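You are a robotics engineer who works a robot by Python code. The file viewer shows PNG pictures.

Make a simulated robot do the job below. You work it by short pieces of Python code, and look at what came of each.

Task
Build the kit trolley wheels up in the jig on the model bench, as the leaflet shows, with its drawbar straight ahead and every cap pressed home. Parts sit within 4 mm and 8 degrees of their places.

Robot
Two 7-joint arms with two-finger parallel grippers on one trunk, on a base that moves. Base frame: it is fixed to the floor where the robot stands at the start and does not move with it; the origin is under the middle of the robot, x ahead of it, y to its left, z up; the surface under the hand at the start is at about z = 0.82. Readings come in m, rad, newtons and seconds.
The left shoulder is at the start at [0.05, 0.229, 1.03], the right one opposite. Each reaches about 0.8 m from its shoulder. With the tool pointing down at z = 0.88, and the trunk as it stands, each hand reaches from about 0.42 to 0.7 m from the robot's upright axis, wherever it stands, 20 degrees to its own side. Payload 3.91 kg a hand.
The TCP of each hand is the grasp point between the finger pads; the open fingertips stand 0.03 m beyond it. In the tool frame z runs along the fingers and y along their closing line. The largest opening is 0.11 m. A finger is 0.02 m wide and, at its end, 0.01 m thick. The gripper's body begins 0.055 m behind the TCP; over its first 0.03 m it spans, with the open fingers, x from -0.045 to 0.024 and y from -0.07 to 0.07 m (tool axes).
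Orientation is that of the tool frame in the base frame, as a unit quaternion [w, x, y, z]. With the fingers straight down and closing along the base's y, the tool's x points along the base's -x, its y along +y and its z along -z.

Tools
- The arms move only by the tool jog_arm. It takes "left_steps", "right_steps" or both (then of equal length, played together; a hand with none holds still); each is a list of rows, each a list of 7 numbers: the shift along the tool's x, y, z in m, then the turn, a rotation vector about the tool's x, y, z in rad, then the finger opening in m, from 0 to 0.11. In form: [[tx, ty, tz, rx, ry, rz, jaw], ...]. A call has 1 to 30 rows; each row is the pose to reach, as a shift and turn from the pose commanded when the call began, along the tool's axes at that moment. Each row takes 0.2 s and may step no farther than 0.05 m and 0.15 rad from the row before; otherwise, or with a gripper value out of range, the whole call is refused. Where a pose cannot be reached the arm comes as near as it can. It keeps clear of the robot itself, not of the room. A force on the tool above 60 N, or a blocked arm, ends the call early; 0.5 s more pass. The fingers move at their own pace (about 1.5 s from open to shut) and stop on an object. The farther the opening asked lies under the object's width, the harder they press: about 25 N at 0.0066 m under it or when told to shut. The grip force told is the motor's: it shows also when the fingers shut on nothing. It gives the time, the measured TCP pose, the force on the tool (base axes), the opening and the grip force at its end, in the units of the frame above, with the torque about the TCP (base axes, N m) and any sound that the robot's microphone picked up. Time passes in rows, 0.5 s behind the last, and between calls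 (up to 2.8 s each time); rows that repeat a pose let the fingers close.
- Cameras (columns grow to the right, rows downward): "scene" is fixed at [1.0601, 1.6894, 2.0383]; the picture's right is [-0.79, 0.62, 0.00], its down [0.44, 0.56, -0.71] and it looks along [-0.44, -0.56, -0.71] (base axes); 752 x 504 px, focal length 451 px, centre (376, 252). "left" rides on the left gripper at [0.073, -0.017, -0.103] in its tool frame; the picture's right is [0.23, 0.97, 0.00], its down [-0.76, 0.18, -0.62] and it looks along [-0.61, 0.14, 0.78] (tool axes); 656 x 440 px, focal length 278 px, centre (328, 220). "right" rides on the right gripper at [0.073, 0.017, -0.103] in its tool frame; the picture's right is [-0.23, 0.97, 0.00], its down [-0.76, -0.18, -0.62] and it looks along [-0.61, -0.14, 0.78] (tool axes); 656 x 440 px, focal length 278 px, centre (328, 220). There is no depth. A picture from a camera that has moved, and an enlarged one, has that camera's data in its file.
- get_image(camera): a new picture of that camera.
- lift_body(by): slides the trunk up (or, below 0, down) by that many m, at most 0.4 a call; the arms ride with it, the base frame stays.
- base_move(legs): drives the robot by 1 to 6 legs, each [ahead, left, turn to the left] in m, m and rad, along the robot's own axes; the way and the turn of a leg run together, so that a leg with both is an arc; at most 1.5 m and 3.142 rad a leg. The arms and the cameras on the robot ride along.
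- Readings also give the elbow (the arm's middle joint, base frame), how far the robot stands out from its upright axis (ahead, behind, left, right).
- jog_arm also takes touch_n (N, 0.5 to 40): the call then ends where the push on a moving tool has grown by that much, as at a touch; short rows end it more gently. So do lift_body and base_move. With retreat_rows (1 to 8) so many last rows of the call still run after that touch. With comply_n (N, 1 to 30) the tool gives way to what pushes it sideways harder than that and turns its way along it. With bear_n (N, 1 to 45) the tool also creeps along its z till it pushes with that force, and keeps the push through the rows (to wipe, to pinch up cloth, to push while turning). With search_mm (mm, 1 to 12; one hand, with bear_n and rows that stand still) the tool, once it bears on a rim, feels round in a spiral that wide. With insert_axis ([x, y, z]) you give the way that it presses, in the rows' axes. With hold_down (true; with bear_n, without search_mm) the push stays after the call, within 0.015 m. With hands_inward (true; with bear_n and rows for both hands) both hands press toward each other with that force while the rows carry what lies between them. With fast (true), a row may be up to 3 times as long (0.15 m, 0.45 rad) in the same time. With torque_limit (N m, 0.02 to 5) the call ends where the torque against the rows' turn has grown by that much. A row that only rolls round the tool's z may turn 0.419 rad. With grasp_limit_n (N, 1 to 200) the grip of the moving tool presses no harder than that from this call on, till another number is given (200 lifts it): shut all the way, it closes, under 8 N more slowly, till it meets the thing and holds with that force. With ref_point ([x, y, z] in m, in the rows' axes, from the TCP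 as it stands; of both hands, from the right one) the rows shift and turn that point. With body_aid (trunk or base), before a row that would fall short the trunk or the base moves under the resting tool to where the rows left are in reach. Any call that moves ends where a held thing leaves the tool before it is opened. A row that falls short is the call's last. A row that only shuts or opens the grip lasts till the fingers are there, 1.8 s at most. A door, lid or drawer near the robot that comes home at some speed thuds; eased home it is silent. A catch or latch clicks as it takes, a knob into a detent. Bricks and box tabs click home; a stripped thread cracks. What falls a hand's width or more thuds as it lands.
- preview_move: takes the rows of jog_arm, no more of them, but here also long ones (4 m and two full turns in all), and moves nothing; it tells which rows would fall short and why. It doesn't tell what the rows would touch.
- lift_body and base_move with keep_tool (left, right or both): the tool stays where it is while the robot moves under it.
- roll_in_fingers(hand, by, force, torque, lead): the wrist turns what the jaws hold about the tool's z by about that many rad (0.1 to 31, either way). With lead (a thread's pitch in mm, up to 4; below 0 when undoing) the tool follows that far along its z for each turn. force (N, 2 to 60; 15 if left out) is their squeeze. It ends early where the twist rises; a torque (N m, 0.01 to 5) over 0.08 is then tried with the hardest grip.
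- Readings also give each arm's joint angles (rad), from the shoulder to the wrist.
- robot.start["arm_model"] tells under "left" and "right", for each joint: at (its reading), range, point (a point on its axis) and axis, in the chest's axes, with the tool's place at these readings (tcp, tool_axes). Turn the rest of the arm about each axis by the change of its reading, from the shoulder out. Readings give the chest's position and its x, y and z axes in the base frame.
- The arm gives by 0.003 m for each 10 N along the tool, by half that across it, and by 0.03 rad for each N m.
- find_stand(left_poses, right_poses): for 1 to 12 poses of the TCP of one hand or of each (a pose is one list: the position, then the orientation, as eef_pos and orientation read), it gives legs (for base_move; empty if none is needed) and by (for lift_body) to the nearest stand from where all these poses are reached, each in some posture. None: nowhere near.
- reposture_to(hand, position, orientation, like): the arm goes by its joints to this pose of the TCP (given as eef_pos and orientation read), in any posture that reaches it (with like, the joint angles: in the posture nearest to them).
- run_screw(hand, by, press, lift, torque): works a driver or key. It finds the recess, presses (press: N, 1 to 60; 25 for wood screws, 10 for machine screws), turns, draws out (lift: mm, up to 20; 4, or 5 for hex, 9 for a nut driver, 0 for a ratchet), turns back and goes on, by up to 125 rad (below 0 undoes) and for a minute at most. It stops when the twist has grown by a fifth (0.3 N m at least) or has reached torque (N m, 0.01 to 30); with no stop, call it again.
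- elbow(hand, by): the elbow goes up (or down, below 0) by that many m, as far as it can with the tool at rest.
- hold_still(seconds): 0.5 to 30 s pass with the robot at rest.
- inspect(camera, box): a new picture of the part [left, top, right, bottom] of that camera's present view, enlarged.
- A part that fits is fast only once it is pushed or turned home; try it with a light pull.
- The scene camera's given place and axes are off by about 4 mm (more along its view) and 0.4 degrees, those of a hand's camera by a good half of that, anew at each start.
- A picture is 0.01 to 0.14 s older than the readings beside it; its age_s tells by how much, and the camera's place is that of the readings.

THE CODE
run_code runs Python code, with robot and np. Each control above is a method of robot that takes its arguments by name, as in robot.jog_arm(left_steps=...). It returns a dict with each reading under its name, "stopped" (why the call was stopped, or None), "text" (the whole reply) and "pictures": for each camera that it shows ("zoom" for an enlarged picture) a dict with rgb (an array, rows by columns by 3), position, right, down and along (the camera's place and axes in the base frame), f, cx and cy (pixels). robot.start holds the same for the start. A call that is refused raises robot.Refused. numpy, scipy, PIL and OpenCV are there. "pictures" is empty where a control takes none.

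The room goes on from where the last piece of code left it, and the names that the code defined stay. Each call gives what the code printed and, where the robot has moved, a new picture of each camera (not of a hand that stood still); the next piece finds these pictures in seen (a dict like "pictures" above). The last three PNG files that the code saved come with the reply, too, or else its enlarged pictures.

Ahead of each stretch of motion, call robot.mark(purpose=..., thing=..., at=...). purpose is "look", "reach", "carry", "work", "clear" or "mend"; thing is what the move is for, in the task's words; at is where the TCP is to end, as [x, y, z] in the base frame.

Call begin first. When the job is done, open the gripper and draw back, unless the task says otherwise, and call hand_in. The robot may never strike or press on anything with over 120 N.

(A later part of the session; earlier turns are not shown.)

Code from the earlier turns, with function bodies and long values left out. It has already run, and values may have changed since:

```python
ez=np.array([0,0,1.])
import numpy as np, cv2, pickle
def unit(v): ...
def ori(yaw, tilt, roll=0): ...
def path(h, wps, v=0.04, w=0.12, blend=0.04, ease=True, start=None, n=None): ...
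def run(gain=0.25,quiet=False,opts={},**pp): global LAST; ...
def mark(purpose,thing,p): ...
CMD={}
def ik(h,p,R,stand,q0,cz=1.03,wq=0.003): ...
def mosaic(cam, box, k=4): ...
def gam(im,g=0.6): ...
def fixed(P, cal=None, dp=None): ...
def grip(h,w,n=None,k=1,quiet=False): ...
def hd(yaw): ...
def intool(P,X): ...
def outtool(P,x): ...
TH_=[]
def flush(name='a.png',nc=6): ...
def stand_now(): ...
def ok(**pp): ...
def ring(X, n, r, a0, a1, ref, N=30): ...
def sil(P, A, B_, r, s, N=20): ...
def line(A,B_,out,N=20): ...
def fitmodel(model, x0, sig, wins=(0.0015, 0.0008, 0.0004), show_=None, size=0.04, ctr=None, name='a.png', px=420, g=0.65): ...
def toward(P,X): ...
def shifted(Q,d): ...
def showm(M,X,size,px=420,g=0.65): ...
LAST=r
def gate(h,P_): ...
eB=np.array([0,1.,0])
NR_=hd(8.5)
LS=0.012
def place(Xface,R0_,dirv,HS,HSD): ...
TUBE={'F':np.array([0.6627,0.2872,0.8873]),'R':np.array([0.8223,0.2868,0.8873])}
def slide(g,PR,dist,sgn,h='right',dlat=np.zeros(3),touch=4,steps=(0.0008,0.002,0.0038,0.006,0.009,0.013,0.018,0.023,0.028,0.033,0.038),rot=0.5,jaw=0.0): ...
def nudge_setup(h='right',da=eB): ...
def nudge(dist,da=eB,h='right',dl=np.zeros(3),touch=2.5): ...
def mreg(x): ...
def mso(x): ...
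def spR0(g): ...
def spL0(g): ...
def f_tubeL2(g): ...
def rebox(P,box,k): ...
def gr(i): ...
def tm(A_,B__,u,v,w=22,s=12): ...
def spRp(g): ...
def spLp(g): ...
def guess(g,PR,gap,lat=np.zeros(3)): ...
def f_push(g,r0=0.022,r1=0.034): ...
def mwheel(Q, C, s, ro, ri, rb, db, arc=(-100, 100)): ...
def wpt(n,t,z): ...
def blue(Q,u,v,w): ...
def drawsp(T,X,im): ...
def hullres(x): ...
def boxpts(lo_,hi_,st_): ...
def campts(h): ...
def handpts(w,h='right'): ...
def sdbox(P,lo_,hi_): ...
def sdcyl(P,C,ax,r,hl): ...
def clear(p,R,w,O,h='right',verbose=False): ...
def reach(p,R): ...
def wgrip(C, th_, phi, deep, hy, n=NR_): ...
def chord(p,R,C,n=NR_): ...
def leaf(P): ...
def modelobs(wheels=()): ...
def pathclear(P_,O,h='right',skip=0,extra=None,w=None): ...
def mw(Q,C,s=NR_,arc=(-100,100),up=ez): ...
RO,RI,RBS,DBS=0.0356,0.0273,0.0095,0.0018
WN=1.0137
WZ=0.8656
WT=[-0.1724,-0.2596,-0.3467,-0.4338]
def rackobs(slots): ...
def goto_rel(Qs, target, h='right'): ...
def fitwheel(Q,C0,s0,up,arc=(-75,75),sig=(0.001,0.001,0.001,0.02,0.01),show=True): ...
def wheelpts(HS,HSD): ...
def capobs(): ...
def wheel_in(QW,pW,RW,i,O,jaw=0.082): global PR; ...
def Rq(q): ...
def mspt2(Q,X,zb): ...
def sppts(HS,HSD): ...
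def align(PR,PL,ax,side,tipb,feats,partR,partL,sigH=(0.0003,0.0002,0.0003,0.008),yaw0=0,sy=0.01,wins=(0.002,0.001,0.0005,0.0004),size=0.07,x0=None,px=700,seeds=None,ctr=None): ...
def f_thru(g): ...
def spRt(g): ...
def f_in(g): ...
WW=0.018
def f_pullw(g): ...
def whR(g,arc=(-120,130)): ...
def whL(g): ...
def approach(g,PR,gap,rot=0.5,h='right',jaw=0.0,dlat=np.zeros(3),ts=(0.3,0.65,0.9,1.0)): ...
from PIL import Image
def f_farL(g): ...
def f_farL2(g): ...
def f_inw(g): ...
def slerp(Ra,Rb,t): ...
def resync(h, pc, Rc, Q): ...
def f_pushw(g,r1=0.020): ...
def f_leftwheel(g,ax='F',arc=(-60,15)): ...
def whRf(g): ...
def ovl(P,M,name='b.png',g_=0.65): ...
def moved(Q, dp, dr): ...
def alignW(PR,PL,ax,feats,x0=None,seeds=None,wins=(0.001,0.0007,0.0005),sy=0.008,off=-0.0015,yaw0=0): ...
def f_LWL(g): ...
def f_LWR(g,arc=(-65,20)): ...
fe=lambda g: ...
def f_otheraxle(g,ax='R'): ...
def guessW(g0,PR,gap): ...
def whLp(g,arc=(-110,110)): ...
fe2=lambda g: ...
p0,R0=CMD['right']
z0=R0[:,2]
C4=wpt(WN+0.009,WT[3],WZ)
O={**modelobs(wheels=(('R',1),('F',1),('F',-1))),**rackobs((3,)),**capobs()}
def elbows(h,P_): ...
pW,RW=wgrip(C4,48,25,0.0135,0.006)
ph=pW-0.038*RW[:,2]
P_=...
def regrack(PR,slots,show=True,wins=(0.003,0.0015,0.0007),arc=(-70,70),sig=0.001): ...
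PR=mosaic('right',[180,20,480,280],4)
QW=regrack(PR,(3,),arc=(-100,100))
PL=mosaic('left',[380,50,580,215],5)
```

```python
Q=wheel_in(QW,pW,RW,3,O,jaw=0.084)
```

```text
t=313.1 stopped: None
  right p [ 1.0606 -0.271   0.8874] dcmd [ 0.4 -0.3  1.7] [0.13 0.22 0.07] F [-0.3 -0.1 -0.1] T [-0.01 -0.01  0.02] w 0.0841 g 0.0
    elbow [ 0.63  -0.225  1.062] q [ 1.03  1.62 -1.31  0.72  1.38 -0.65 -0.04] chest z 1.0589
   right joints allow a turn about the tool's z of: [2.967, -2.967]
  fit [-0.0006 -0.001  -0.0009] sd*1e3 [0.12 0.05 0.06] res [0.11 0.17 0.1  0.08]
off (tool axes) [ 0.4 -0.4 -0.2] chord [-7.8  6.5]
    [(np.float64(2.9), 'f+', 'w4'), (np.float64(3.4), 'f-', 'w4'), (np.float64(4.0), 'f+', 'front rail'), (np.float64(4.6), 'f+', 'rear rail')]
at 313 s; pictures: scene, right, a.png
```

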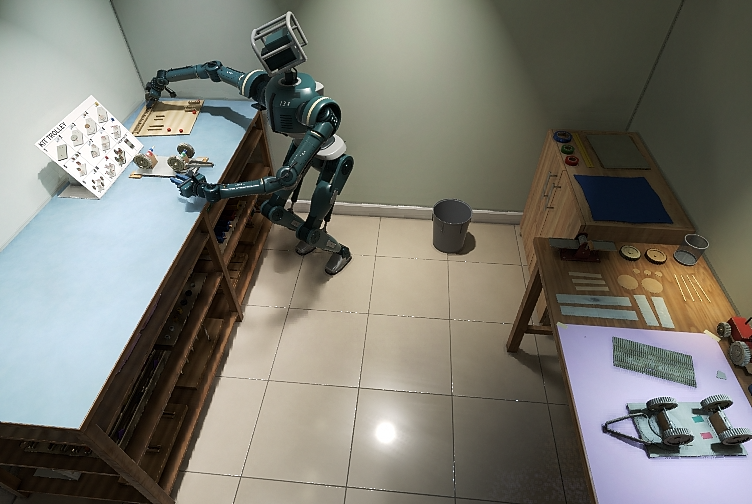

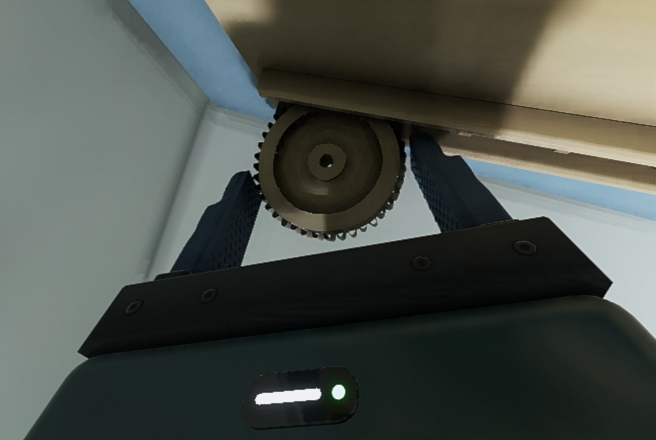

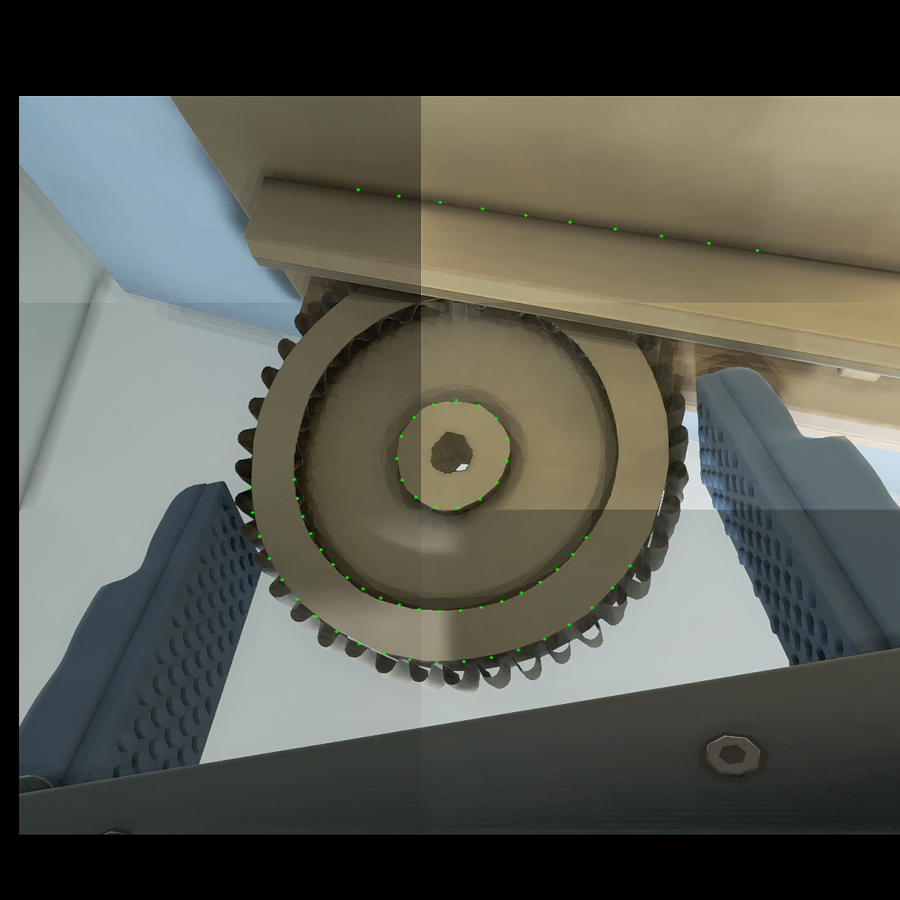

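```python
grip('right',0.0,18)
PR=mosaic('right',[200,60,450,270],5); TH_.clear()
Q=fixed(PR); Qr=regrack(PR,(3,),show=False)
C0=outtool(Q,intool(Qr,wpt(WN,WT[3],WZ)))
HS,HSD=fitwheel(Q,C0,NR_,ez,arc=(-100,100)); flush(); print(HS,HSD)
resync('right',ph,RW,QW)
p0,R0=CMD['right']
tipR=TUBE['R']-0.0732*unit(eB-0.022*ez)
pf,Rf=place(tipR-(0.012+WW)*eB,ori(-90,-42),eB,HS,HSD)
WP=wheelpts(HS,HSD)
O={**modelobs(wheels=(('R',1),('F',1),('F',-1))),**rackobs(()),**capobs()}
P_=[(p0+[0,0,s],R0,0.0) for s in (0.003,0.010,0.021)]
P_+=path('right',[(p0+[0,0,0.045],R0,0.0),(p0+[-0.04,0.05,0.065],slerp(R0,Rf,0.1),0.0),(np.array([0.85,0.07,0.94]),slerp(R0,Rf,0.9),0.0),(pf-0.03*eB+[0,0,0.004],Rf,0.0),(pf,Rf,0.0)],start=(p0+[0,0,0.021],R0,0.0))
gate('right',P_); pathclear(P_,O,extra=WP,w=0.0763,skip=3); print(ok(right=P_))
```

```text
t=313.9 stopped: None
  right p [ 1.0606 -0.271   0.8876] dcmd [ 0.3 -0.4  1.9] [0.13 0.22 0.07] F [ 0.3 -0.5  0.2] T [-0.04 -0.02 -0.01] w 0.0762 g 16.2
    elbow [ 0.63  -0.225  1.062] q [ 1.03  1.62 -1.31  0.72  1.38 -0.65 -0.04] chest z 1.0589
   right joints allow a turn about the tool's z of: [2.967, -2.967]
  fit [-0.0007 -0.0005 -0.0008] sd*1e3 [0.12 0.05 0.06] res [0.11 0.16 0.11 0.05]
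  fit [ 1.0676 -0.2786  0.8664 -0.0096 -0.0043] sd*1e3 [ 0.29  0.06  0.08 10.93  7.7 ] res [0.13 0.16 0.12]
[ 0.01063155 -0.00002844  0.02057069] [-0.751791    0.00047839  0.65940129]
  model right rows 20 elbow min b -0.289 min z 1.05 margin 0.66 err 0.0000 [ 1.28  1.49 -1.28  1.57  1.97 -0.98 -0.67]
  clear [(16.1, 19, 'part', 'plate'), (21.6, 3, 'part', 'rear rail'), (21.9, 3, 'part', 'front rail'), (23.3, 19, 'part', 'tray'), (35.6, 3, 'f+', 'rear rail'), (35.9, 3, 'f+', 'front rail')]
True
at 314 s; pictures: scene, right, a.png
```

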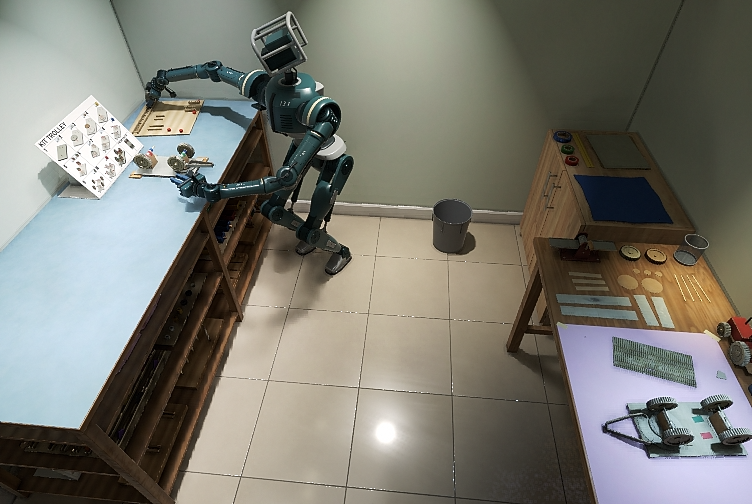

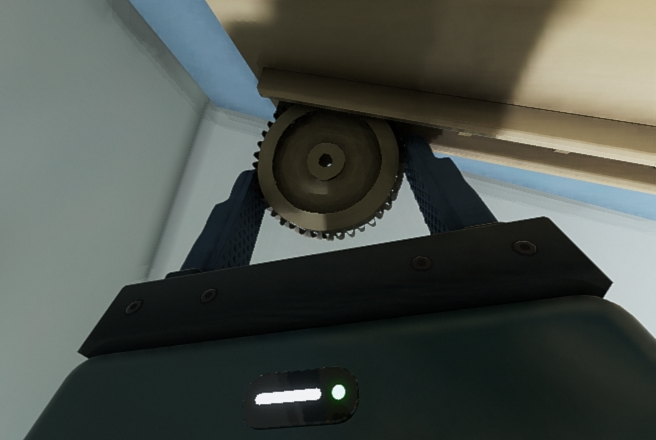

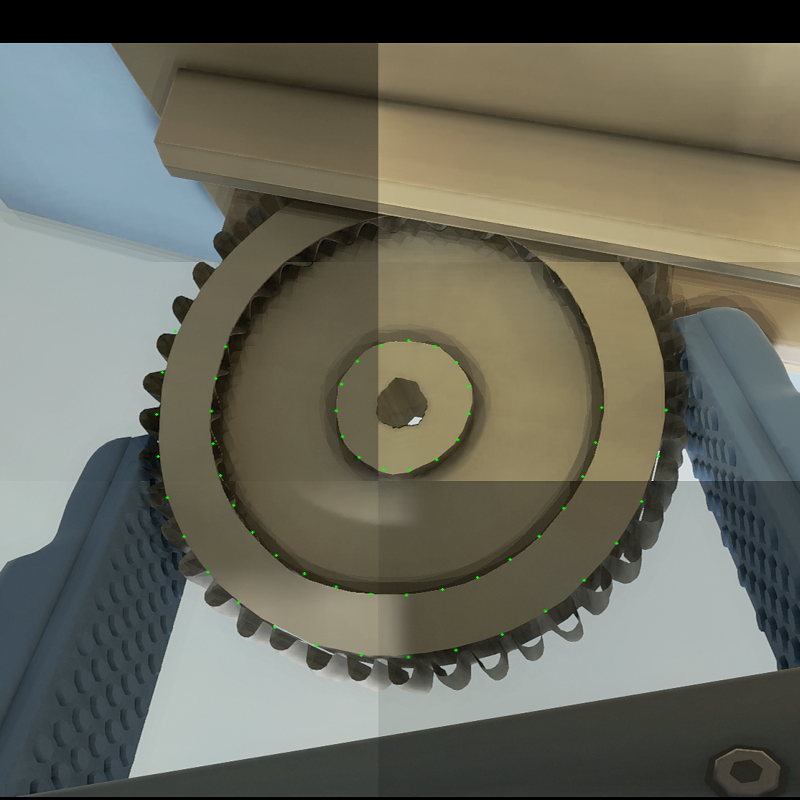

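```python
mark('carry','wheel',pf+0.04*eB)
r=run(gain=0,right=P_)
PR=mosaic('right',[230,50,630,255],4); PL=mosaic('left',[320,60,500,150],6)
Image.fromarray(gam(PR['rgb'],0.7)).save('pr.png'); Image.fromarray(gam(PL['rgb'],0.7)).save('pl.png')
```

```text
t=318.5 stopped: None
  right p [0.8214 0.1771 0.9119] dcmd [-0.9  0.8  0.5] [ 0.08 -0.08  0.11] F [ 0.7  0.5 -0.1] T [ 0.01 -0.01  0.  ] w 0.0762 g 16.8
    elbow [ 0.648 -0.194  1.055] q [ 1.3   1.49 -1.3   1.56  1.98 -0.98 -0.68] chest z 1.0601
   right joints allow a turn about the tool's z of: [3.665, -2.269]
at 318 s; pictures: scene, right, pr.png, pl.png
```

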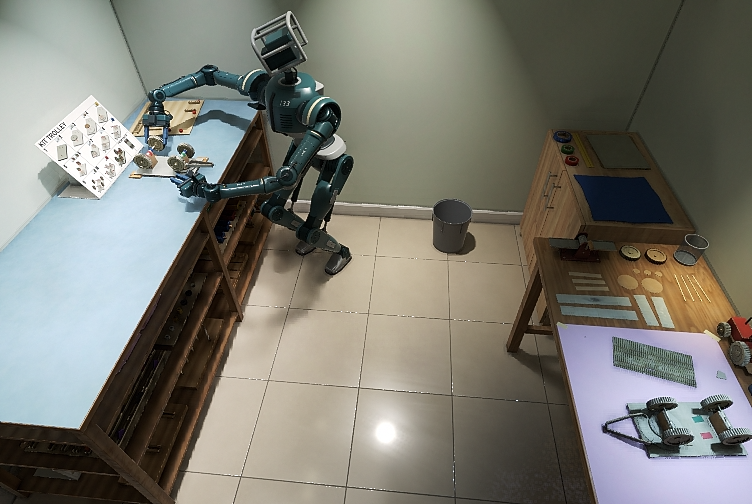

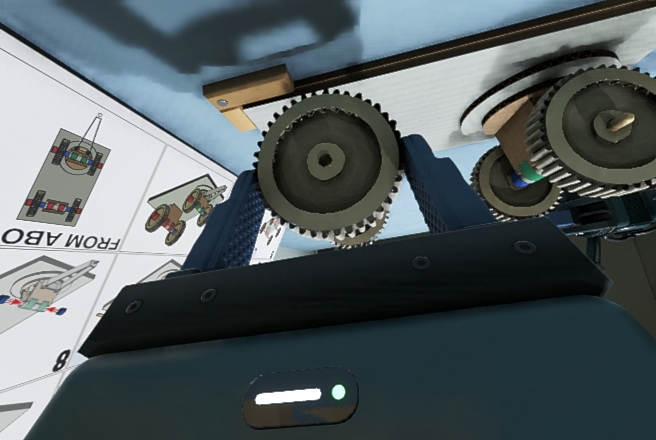

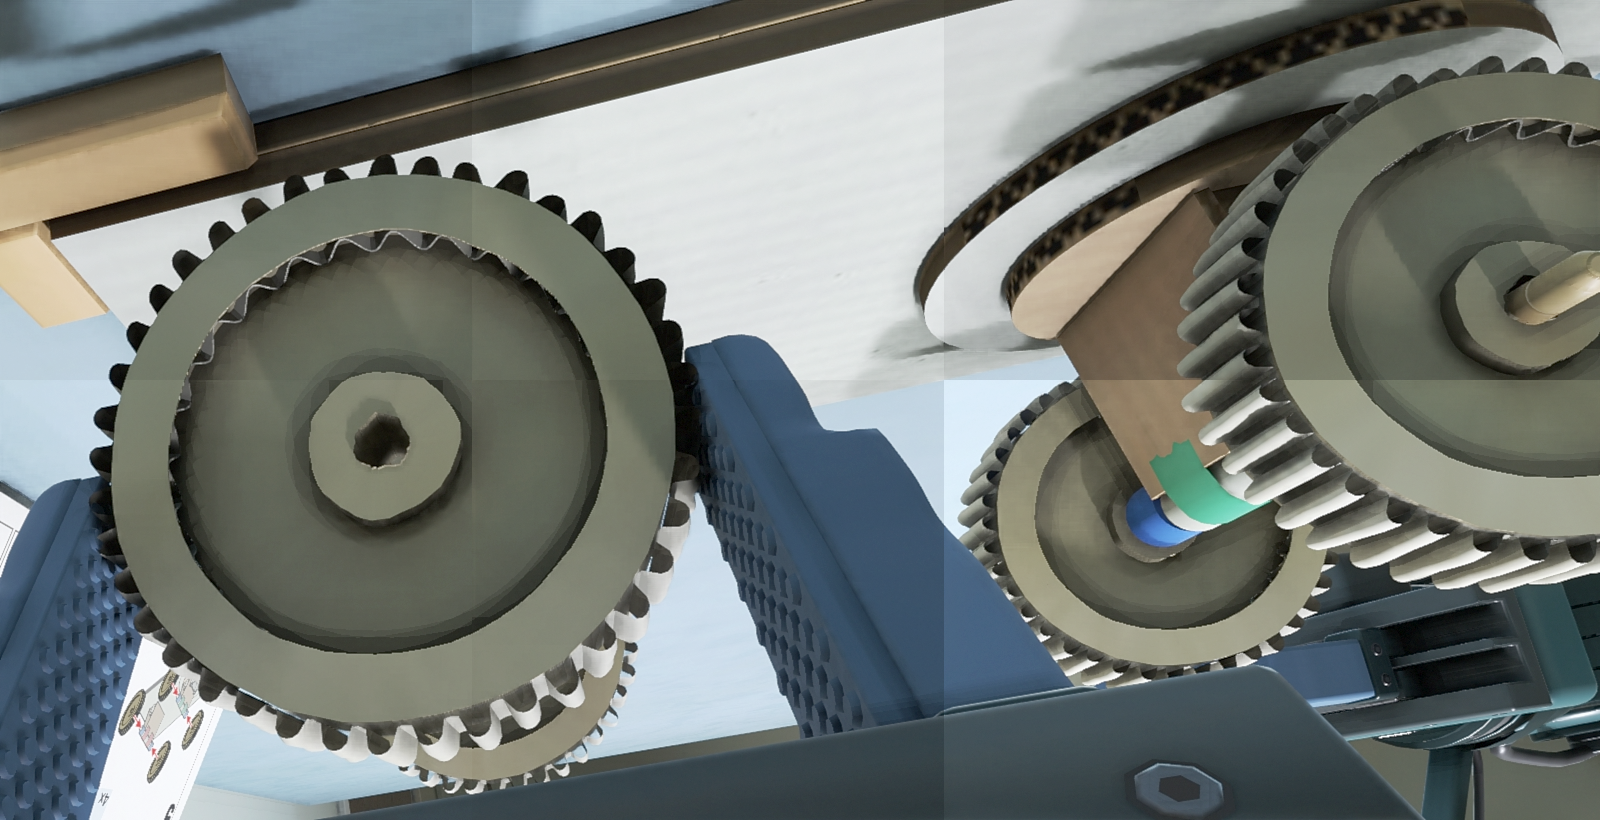

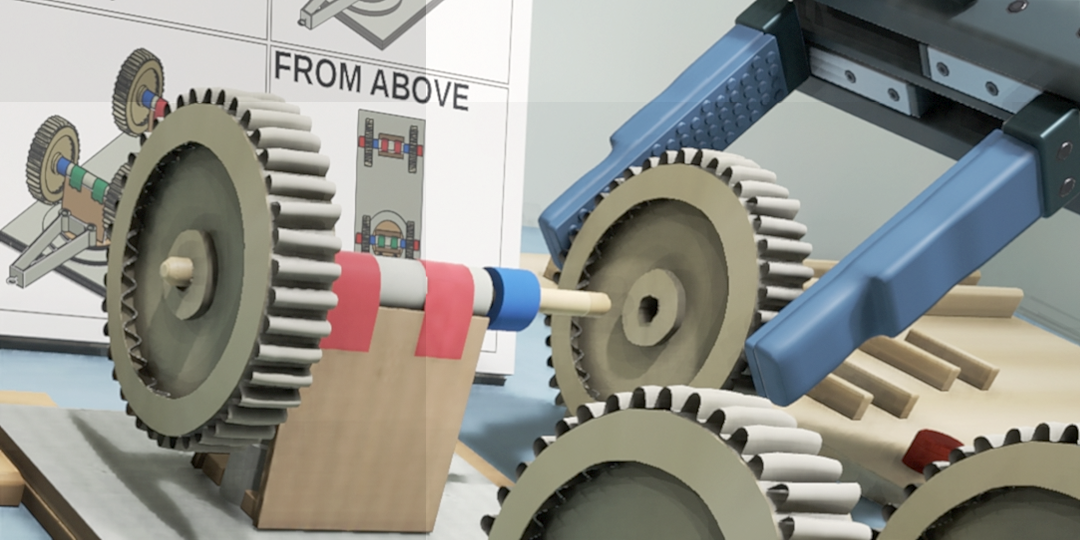

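```python
WFL=TUBE['F']+0.0429*hd(90-1.6)+[-0.0003,0,-0.0013]; dF=hd(90-1.6)
def f_WFL(g):
    Q=g['QR']; return [(Q,ring(WFL,dF,RI,-40,130,ez,30),{}),(Q,ring(WFL,dF,RO,-40,130,ez,30),{})]
def f_tubeLR(g):
    QL,T,d=g['QL'],g['T'],g['d']; w=toward(QL,T)
    return [(QL,ring(T-0.028*d,d,0.007,-20,70,w,14),{}),(QL,sil(QL,T-0.027*d,T-0.022*d,0.007,1,6),{}),(QL,sil(QL,T-0.005*d,T+0.004*d,0.007,1,8),{})]
def whLr(g):
    Q,s=g['QL'],g['s']; C=g['C']+WW*s; w=toward(Q,C)
    return [(Q,ring(C,s,RI,-150,130,ez,60),{}),(Q,ring(C,s,RO,-120,120,ez,60),{}),(Q,ring(C-DBS*s,s,RBS,0,350,w,30),{})]
fe=lambda g:f_pushw(g,0.024)+f_LWR(g)+f_WFL(g)+whRf(g)+whLr(g)+f_LWL(g)
seeds=[('QR',lambda g:g['C']+DBS*g['s'],np.array([384,443])),
 ('QL',lambda g:g['C']+(WW-DBS)*g['s'],np.array([648,307])),('QL',lambda g:g['tip']+0.0025*g['da'],np.array([601,303])),('QL',lambda g:g['tipL'],np.array([165,269])),('QL',lambda g:g['WL']+(WW-DBS)*g['sL'],np.array([186,274]))]
g=alignW(PR,PL,'R',fe,seeds=seeds,yaw0=0,sy=0.005,off=-0.005,wins=(0.0015,0.001,0.0007,0.0005))
ovl(g['QR'],g['Mo'],'b.png'); ovl(g['QL'],g['Mo'],'c.png')
```

```text
fit [ 0.0018 -0.0023 -0.0011  0.0017  0.0002 -0.0066 -0.0007 -0.0006  0.0007 -0.0009  0.0006  0.0014 -0.0072 -0.0048 -0.0216 -0.005   0.0406 -0.0059 -0.0055
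  0.     -0.0001 -0.0001  0.0021 -0.0006  0.      0.     -0.0002] sd*1e3 [0.29 0.36 0.2  1.68 0.97 1.12 0.58 0.55 0.53 1.41 1.81 1.54 3.38 3.16 1.67 0.16 0.17 4.11 4.26 0.1  0.05 0.17 3.87 3.33 0.13 0.07 0.11] res [0.13 0.14 0.17 0.05 0.07 0.06 0.21 0.11 0.13 0.14 0.2  0.14 0.16 0.24 0.14 0.14 0.34 0.12 0.07]
  inner-face gap 13.61 mm  lateral a 0.87 z -0.38  axis err deg [-1.38  0.01 -0.41] tips b 0.2121 0.3481 tube yaw -0.41
   ra 1.8 rb -2.3 rz -1.1 rra 1.7 rrb 0.2 rrz -6.6 la -0.7 lb -0.6 lz 0.7 lra -0.9 lrb 0.6 lrz 1.4 yaw -7.2 dyaw -4.8 pitch -21.6 off -5.0 wl 40.6 wlt1 -5.9 wlt2 -5.5 hx 0.0 hy -0.1 hz -0.1 ht1 2.1 ht2 -0.6 oa 0.0 oz 0.0 sag -0.2
at 318 s; pictures: b.png, c.png
```

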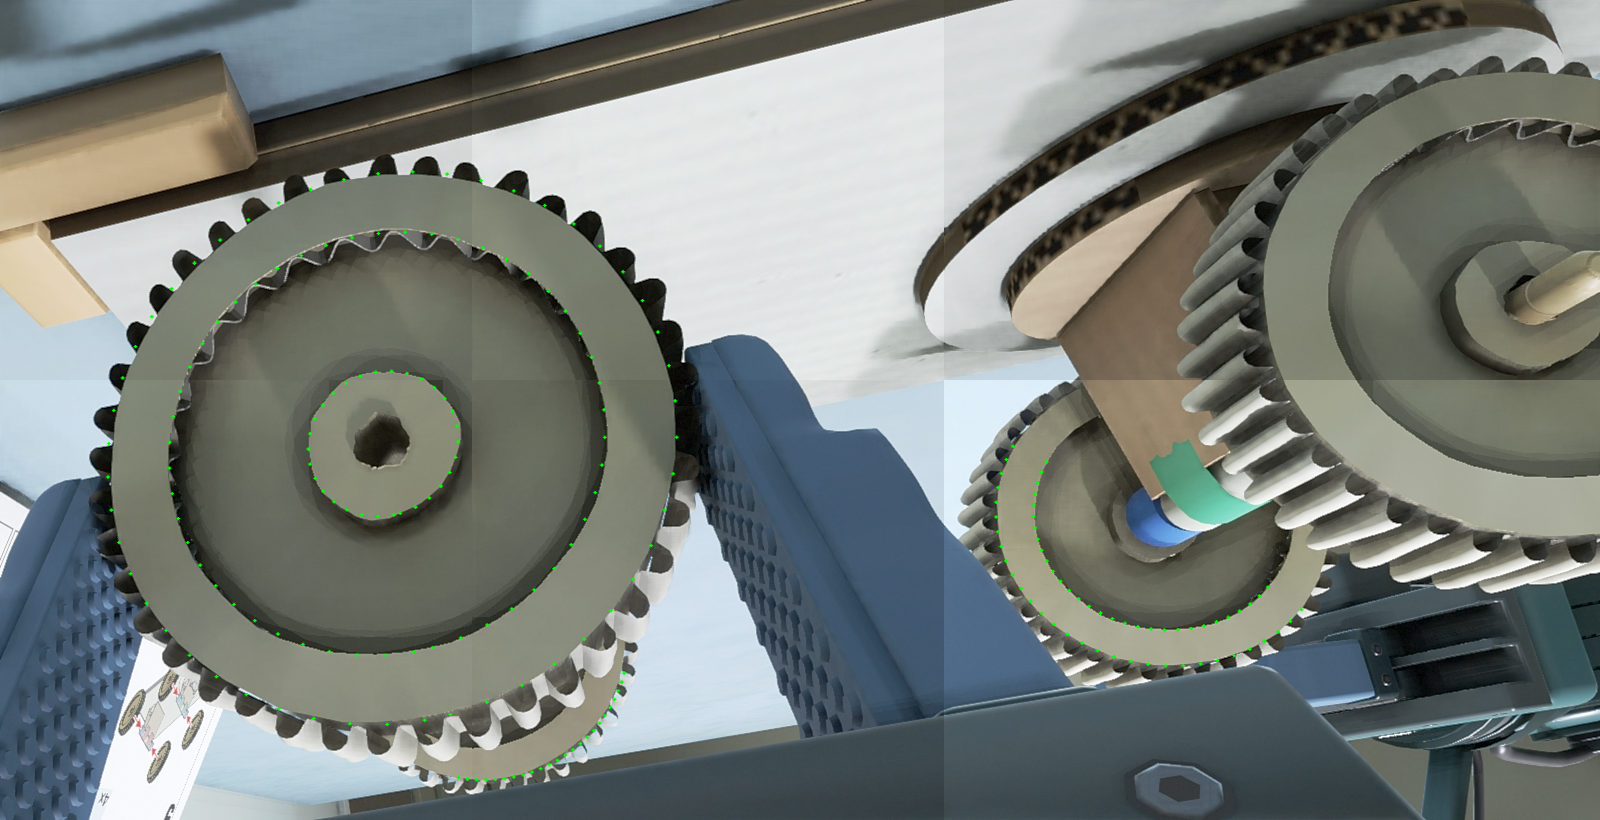

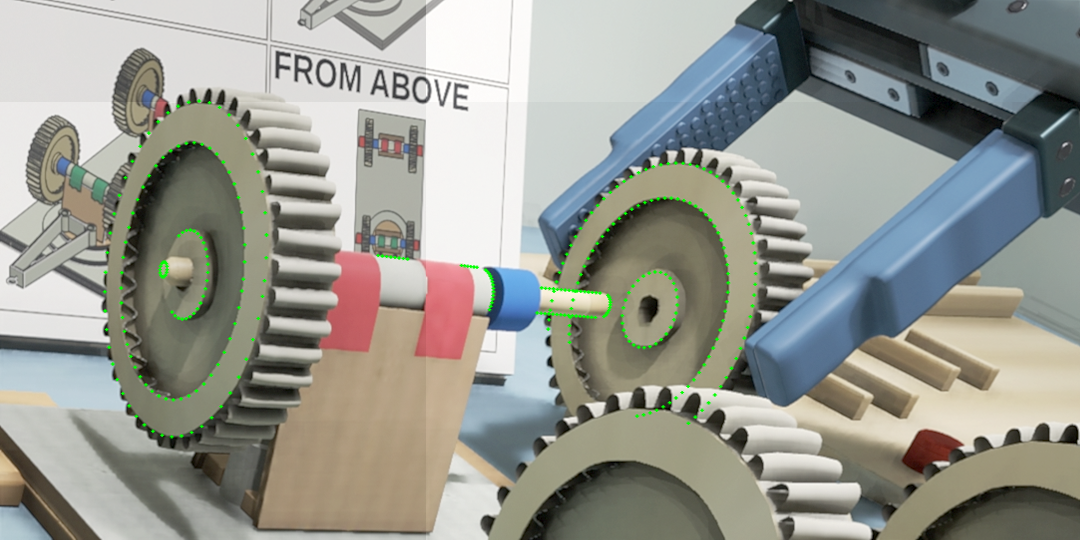

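```python
def whLr(g):
    Q,s=g['QL'],g['s']; C=g['C']+WW*s; w=toward(Q,C)
    return [(Q,ring(C,s,RI,-125,75,ez,60),{}),(Q,ring(C,s,RO,-115,70,ez,60),{}),(Q,ring(C-DBS*s,s,RBS,-180,40,ez,24),{})]
g0=g
r=approach(g,PR,-(WW+0.0015),rot=0)
PR=mosaic('right',[230,70,630,255],4); PL=mosaic('left',[320,60,500,150],6)
g=alignW(PR,PL,'R',fe,x0=guessW(g0,PR,-(WW+0.0015)),sy=0.005,wins=(0.0015,0.001,0.0007,0.0005))
ovl(g['QR'],g['Mo'],'b.png'); ovl(g['QL'],g['Mo'],'c.png')
```

```text
t=319.4 stopped: None
  right p [0.8221 0.1882 0.9128] dcmd [ 2.7 -1.1  0.4] [-0.07 -0.01 -0.06] F [0.3 0.6 0.8] T [0.02 0.03 0.04] w 0.0762 g 16.6
    elbow [ 0.654 -0.186  1.05 ] q [ 1.31  1.46 -1.29  1.55  1.95 -0.98 -0.65] chest z 1.0601
   right joints allow a turn about the tool's z of: [3.665, -2.269]
  fit [ 0.0023 -0.0033 -0.0008  0.0016  0.0023 -0.0055 -0.0009 -0.0004  0.0007 -0.0017  0.0007  0.0015 -0.0078 -0.0053 -0.0241 -0.005   0.0405 -0.0044 -0.0082
  0.0001 -0.0001 -0.0001  0.0047 -0.0033  0.0001  0.0001 -0.0002] sd*1e3 [0.27 0.34 0.19 1.73 0.94 1.16 0.57 0.54 0.53 1.4  1.81 1.54 3.34 3.13 1.63 0.16 0.17 4.06 3.9  0.1  0.05 0.17 4.37 3.35 0.13 0.07 0.1 ] res [0.06 0.28 0.19 0.05 0.07 0.09 0.19 0.1  0.16 0.15 0.25 0.13 0.18 0.26 0.17 0.19 0.24 0.13 0.06]
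  inner-face gap 3.01 mm  lateral a 1.14 z 0.10  axis err deg [-1.32  0.   -0.63] tips b 0.2121 0.3480 tube yaw -0.45
   ra 2.3 rb -3.3 rz -0.8 rra 1.6 rrb 2.3 rrz -5.5 la -0.9 lb -0.4 lz 0.7 lra -1.7 lrb 0.7 lrz 1.5 yaw -7.8 dyaw -5.3 pitch -24.1 off -5.0 wl 40.5 wlt1 -4.4 wlt2 -8.2 hx 0.1 hy -0.1 hz -0.1 ht1 4.7 ht2 -3.3 oa 0.1 oz 0.1 sag -0.2
at 319 s; pictures: scene, right, b.png, c.png
```

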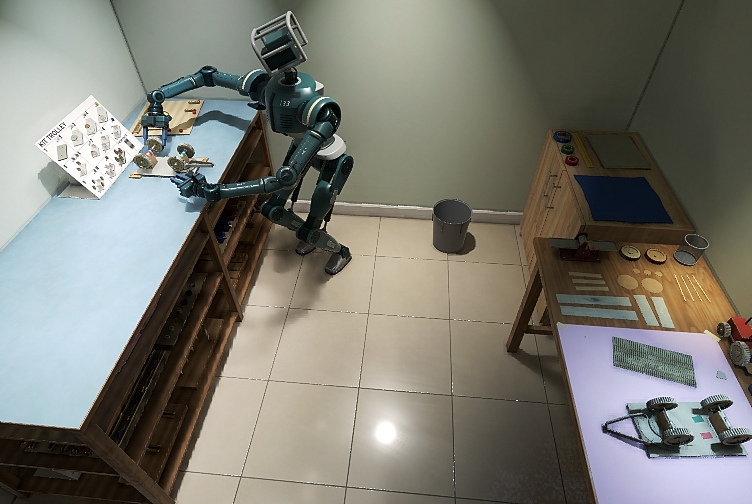

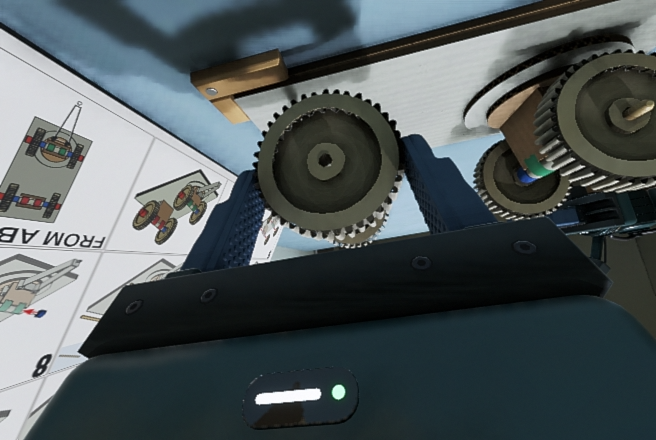

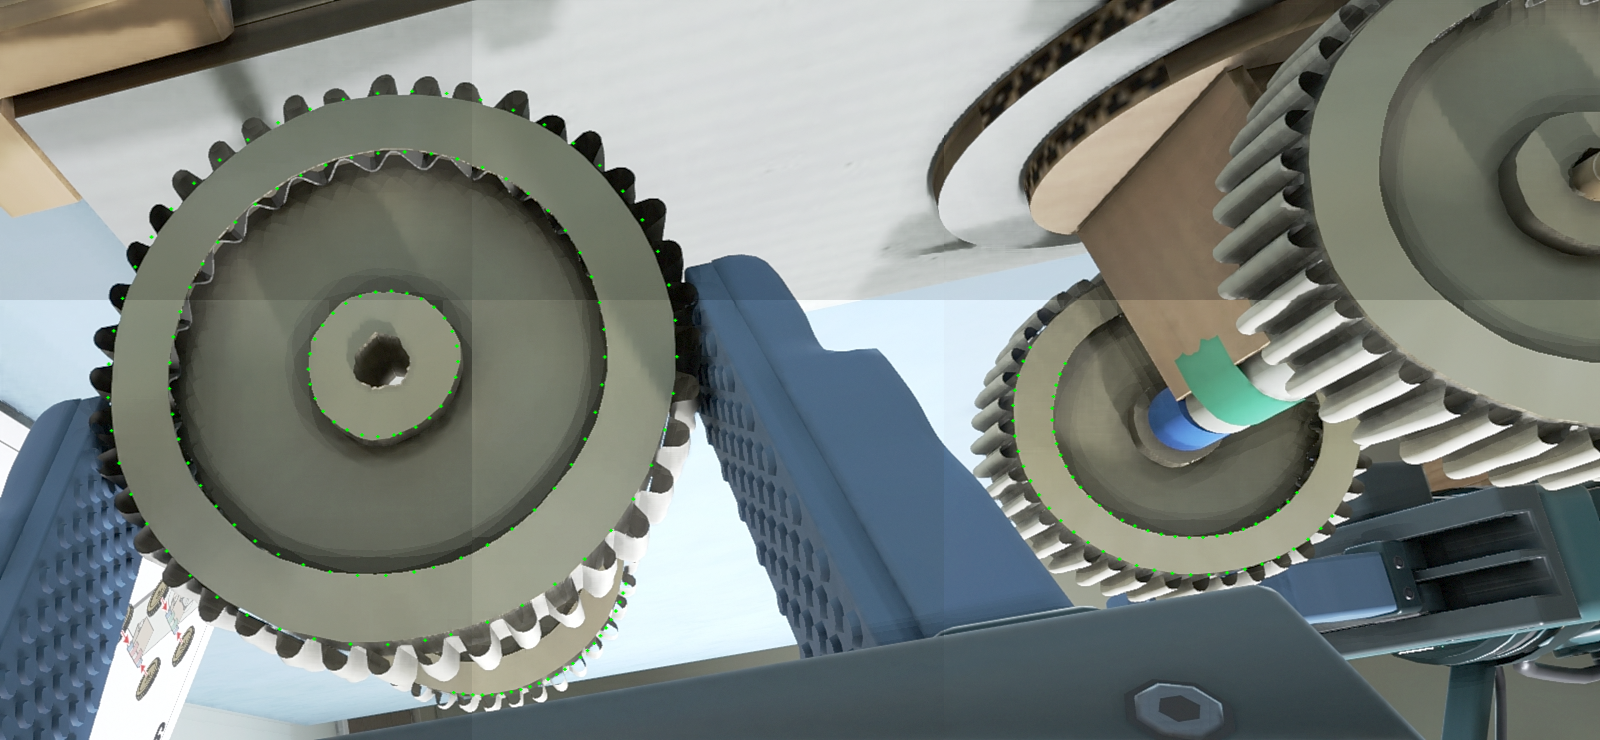

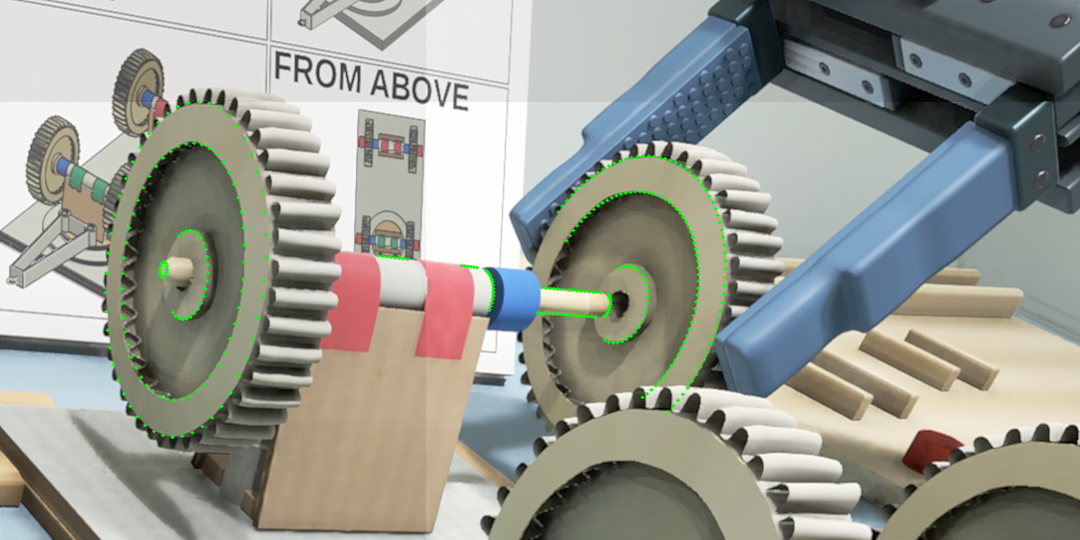

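```python
def whLr(g):
    Q,s=g['QL'],g['s']; C=g['C']+WW*s; w=toward(Q,C)
    return [(Q,ring(C,s,RI,-125,75,ez,60),{}),(Q,ring(C,s,RO,-115,70,ez,60),{})]
g0=g
r=approach(g,PR,-(WW+0.0005),rot=0)
PR=mosaic('right',[230,70,630,255],4); PL=mosaic('left',[320,60,500,150],6)
fe=lambda g:f_pushw(g,0.024)[:2]+f_tubeLR(g)+f_LWR(g)+f_WFL(g)+whRf(g)+whLr(g)+f_LWL(g)
g=alignW(PR,PL,'R',fe,x0=guessW(g0,PR,-(WW+0.0005)),sy=0.005,wins=(0.0015,0.001,0.0007,0.0005))
ovl(g['QR'],g['Mo'],'b.png'); ovl(g['QL'],g['Mo'],'c.png')
```

```text
t=320.4 stopped: None
  right p [0.8191 0.1913 0.9131] dcmd [0.2 0.  0.8] [-0.    0.05  0.19] F [-1.   0.   0.1] T [ 0.01 -0.    0.01] w 0.0762 g 16.4
    elbow [ 0.651 -0.184  1.05 ] q [ 1.31  1.46 -1.29  1.55  1.95 -0.98 -0.64] chest z 1.0601
   right joints allow a turn about the tool's z of: [3.665, -2.269]
  fit [ 0.0021 -0.0036  0.      0.0033  0.0027 -0.003  -0.0007 -0.0005  0.0004 -0.0026  0.001   0.0018 -0.0083 -0.0059 -0.0246 -0.0046  0.0409 -0.0062 -0.0081
 -0.     -0.0001  0.      0.005  -0.006   0.0001  0.0001 -0.0002] sd*1e3 [0.3  0.37 0.21 1.78 1.01 1.24 0.62 0.66 0.53 1.43 1.81 1.58 3.97 3.55 2.04 0.28 0.25 5.68 4.18 0.1  0.05 0.17 4.69 3.35 0.14 0.07 0.11] res [0.05 0.3  0.05 0.07 0.07 0.2  0.11 0.13 0.15 0.21 0.14 0.12 0.25 0.17 0.3  0.1  0.11]
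  inner-face gap 1.13 mm  lateral a 0.07 z 0.02  axis err deg [-1.38 -0.   -0.91] tips b 0.2125 0.3484 tube yaw -0.47
   ra 2.1 rb -3.6 rz 0.0 rra 3.3 rrb 2.7 rrz -3.0 la -0.7 lb -0.5 lz 0.4 lra -2.6 lrb 1.0 lrz 1.8 yaw -8.3 dyaw -5.9 pitch -24.6 off -4.6 wl 40.9 wlt1 -6.2 wlt2 -8.1 hx -0.0 hy -0.1 hz 0.0 ht1 5.0 ht2 -6.0 oa 0.1 oz 0.1 sag -0.2
at 320 s; pictures: scene, b.png, c.png
```

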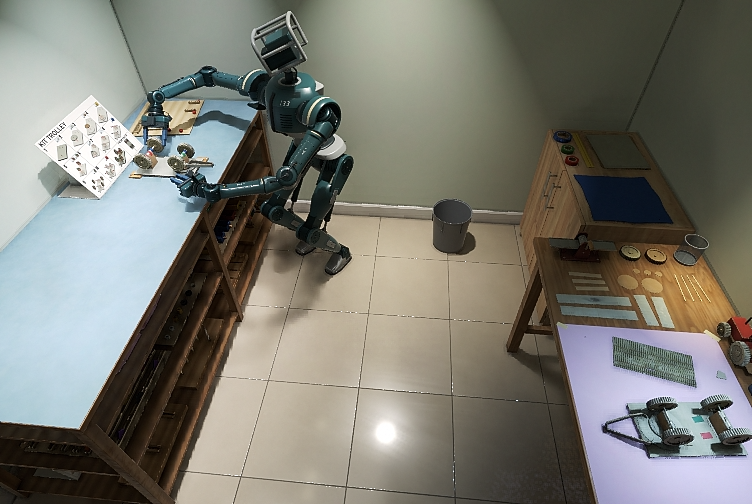

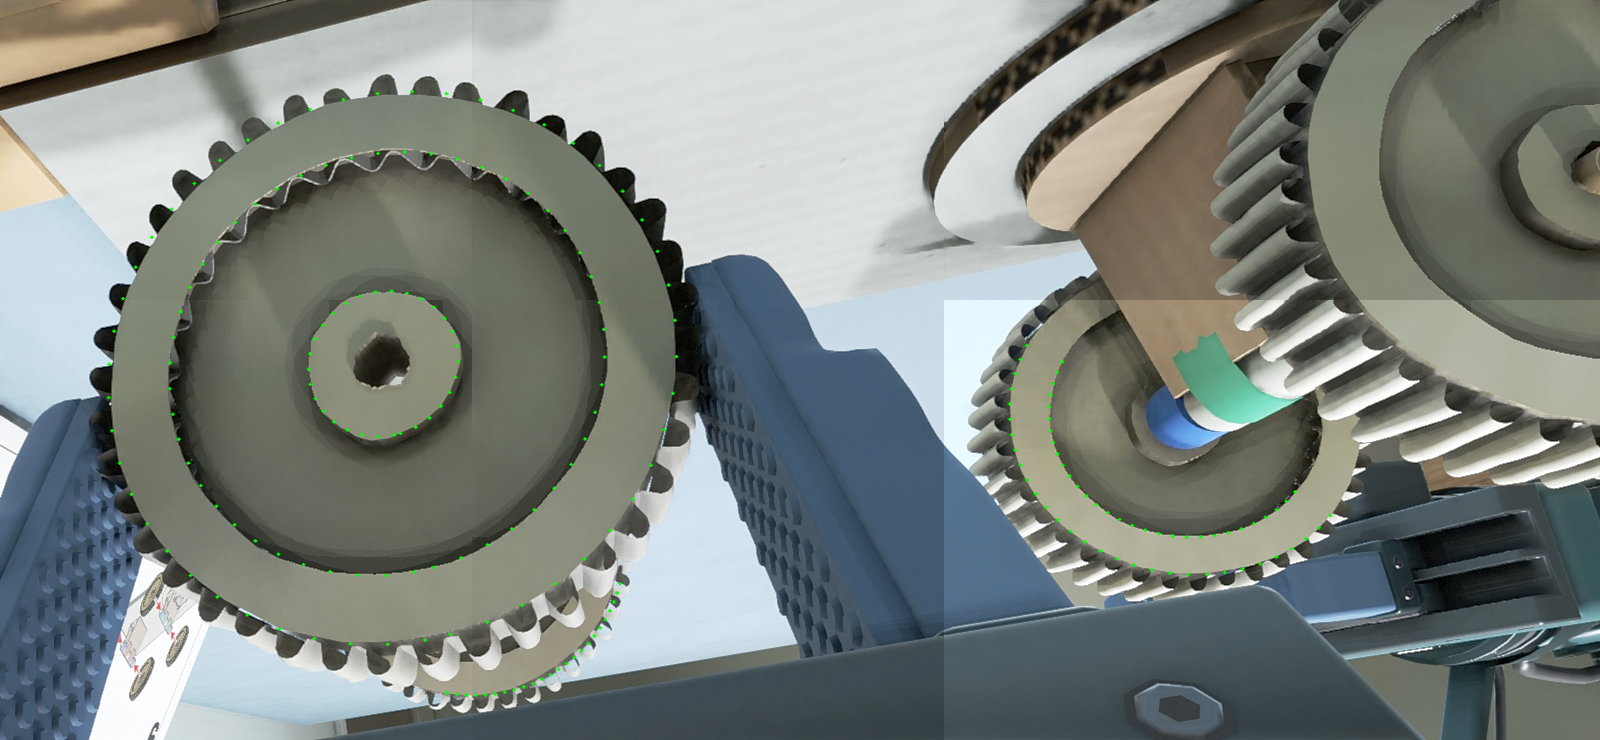

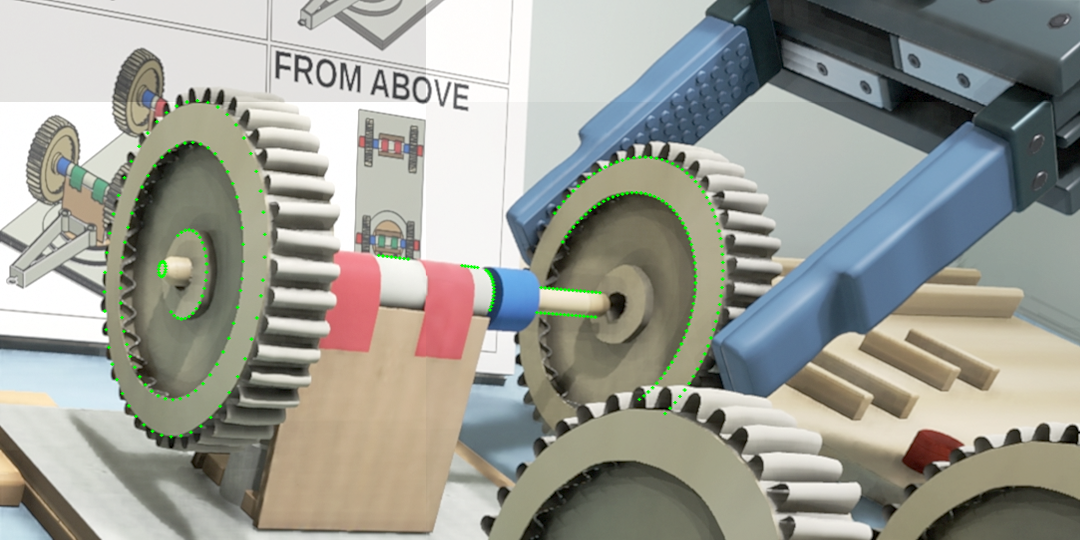

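```python
g0=g
r=slide(g,PR,0.011,1,rot=0)
PR=mosaic('right',[230,70,630,255],4); PL=mosaic('left',[320,60,500,150],6)
fe2=lambda g:f_tubeLR(g)+f_LWR(g)+f_WFL(g)+whRf(g)+whLr(g)+f_LWL(g)
g=alignW(PR,PL,'R',fe2,x0=guessW(g0,PR,g0['gap']+0.011),sy=0.005,wins=(0.0015,0.001,0.0007,0.0005))
ovl(g['QR'],g['Mo'],'b.png'); ovl(g['QL'],g['Mo'],'c.png'); print('rem',(g['E']-g['C'])@eB-WW-LS)
```

```text
t=321.8 stopped: None
  right p [0.8219 0.2022 0.9128] dcmd [2.5 0.  1.5] [-0.12  0.08  0.04] F [ 0.3 -0.3  0.4] T [ 0.01 -0.01 -0.03] w 0.0762 g 16.3
    elbow [ 0.658 -0.176  1.049] q [ 1.31  1.42 -1.29  1.53  1.93 -0.98 -0.63] chest z 1.0601
   right joints allow a turn about the tool's z of: [3.665, -2.269]
  fit [ 0.0018 -0.0038 -0.0006  0.002  -0.0011 -0.0075 -0.0013 -0.0012  0.0004 -0.0035  0.0011  0.0006 -0.0081 -0.0075 -0.0256 -0.0062  0.0395 -0.011  -0.0092
  0.0001 -0.0001 -0.0001  0.0022 -0.0082  0.0001  0.0001 -0.0001] sd*1e3 [0.31 0.38 0.2  1.94 1.16 1.25 0.66 0.69 0.54 1.45 1.81 1.58 4.08 3.63 3.96 0.31 0.26 6.23 6.03 0.1  0.06 0.17 4.43 3.34 0.14 0.21 0.15] res [0.04 0.22 0.06 0.22 0.12 0.16 0.13 0.21 0.13 0.09 0.38 0.3  0.27 0.14 0.36]
  inner-face gap -10.82 mm  lateral a 0.56 z -0.19  axis err deg [-1.54  0.   -0.82] tips b 0.2109 0.3468 tube yaw -0.46
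   ra 1.8 rb -3.8 rz -0.6 rra 2.0 rrb -1.1 rrz -7.5 la -1.3 lb -1.2 lz 0.4 lra -3.5 lrb 1.1 lrz 0.6 yaw -8.1 dyaw -7.5 pitch -25.6 off -6.2 wl 39.5 wlt1 -11.0 wlt2 -9.2 hx 0.1 hy -0.1 hz -0.1 ht1 2.2 ht2 -8.2 oa 0.1 oz 0.1 sag -0.1
rem 0.023424549117531192
at 322 s; pictures: scene, right, b.png, c.png
```

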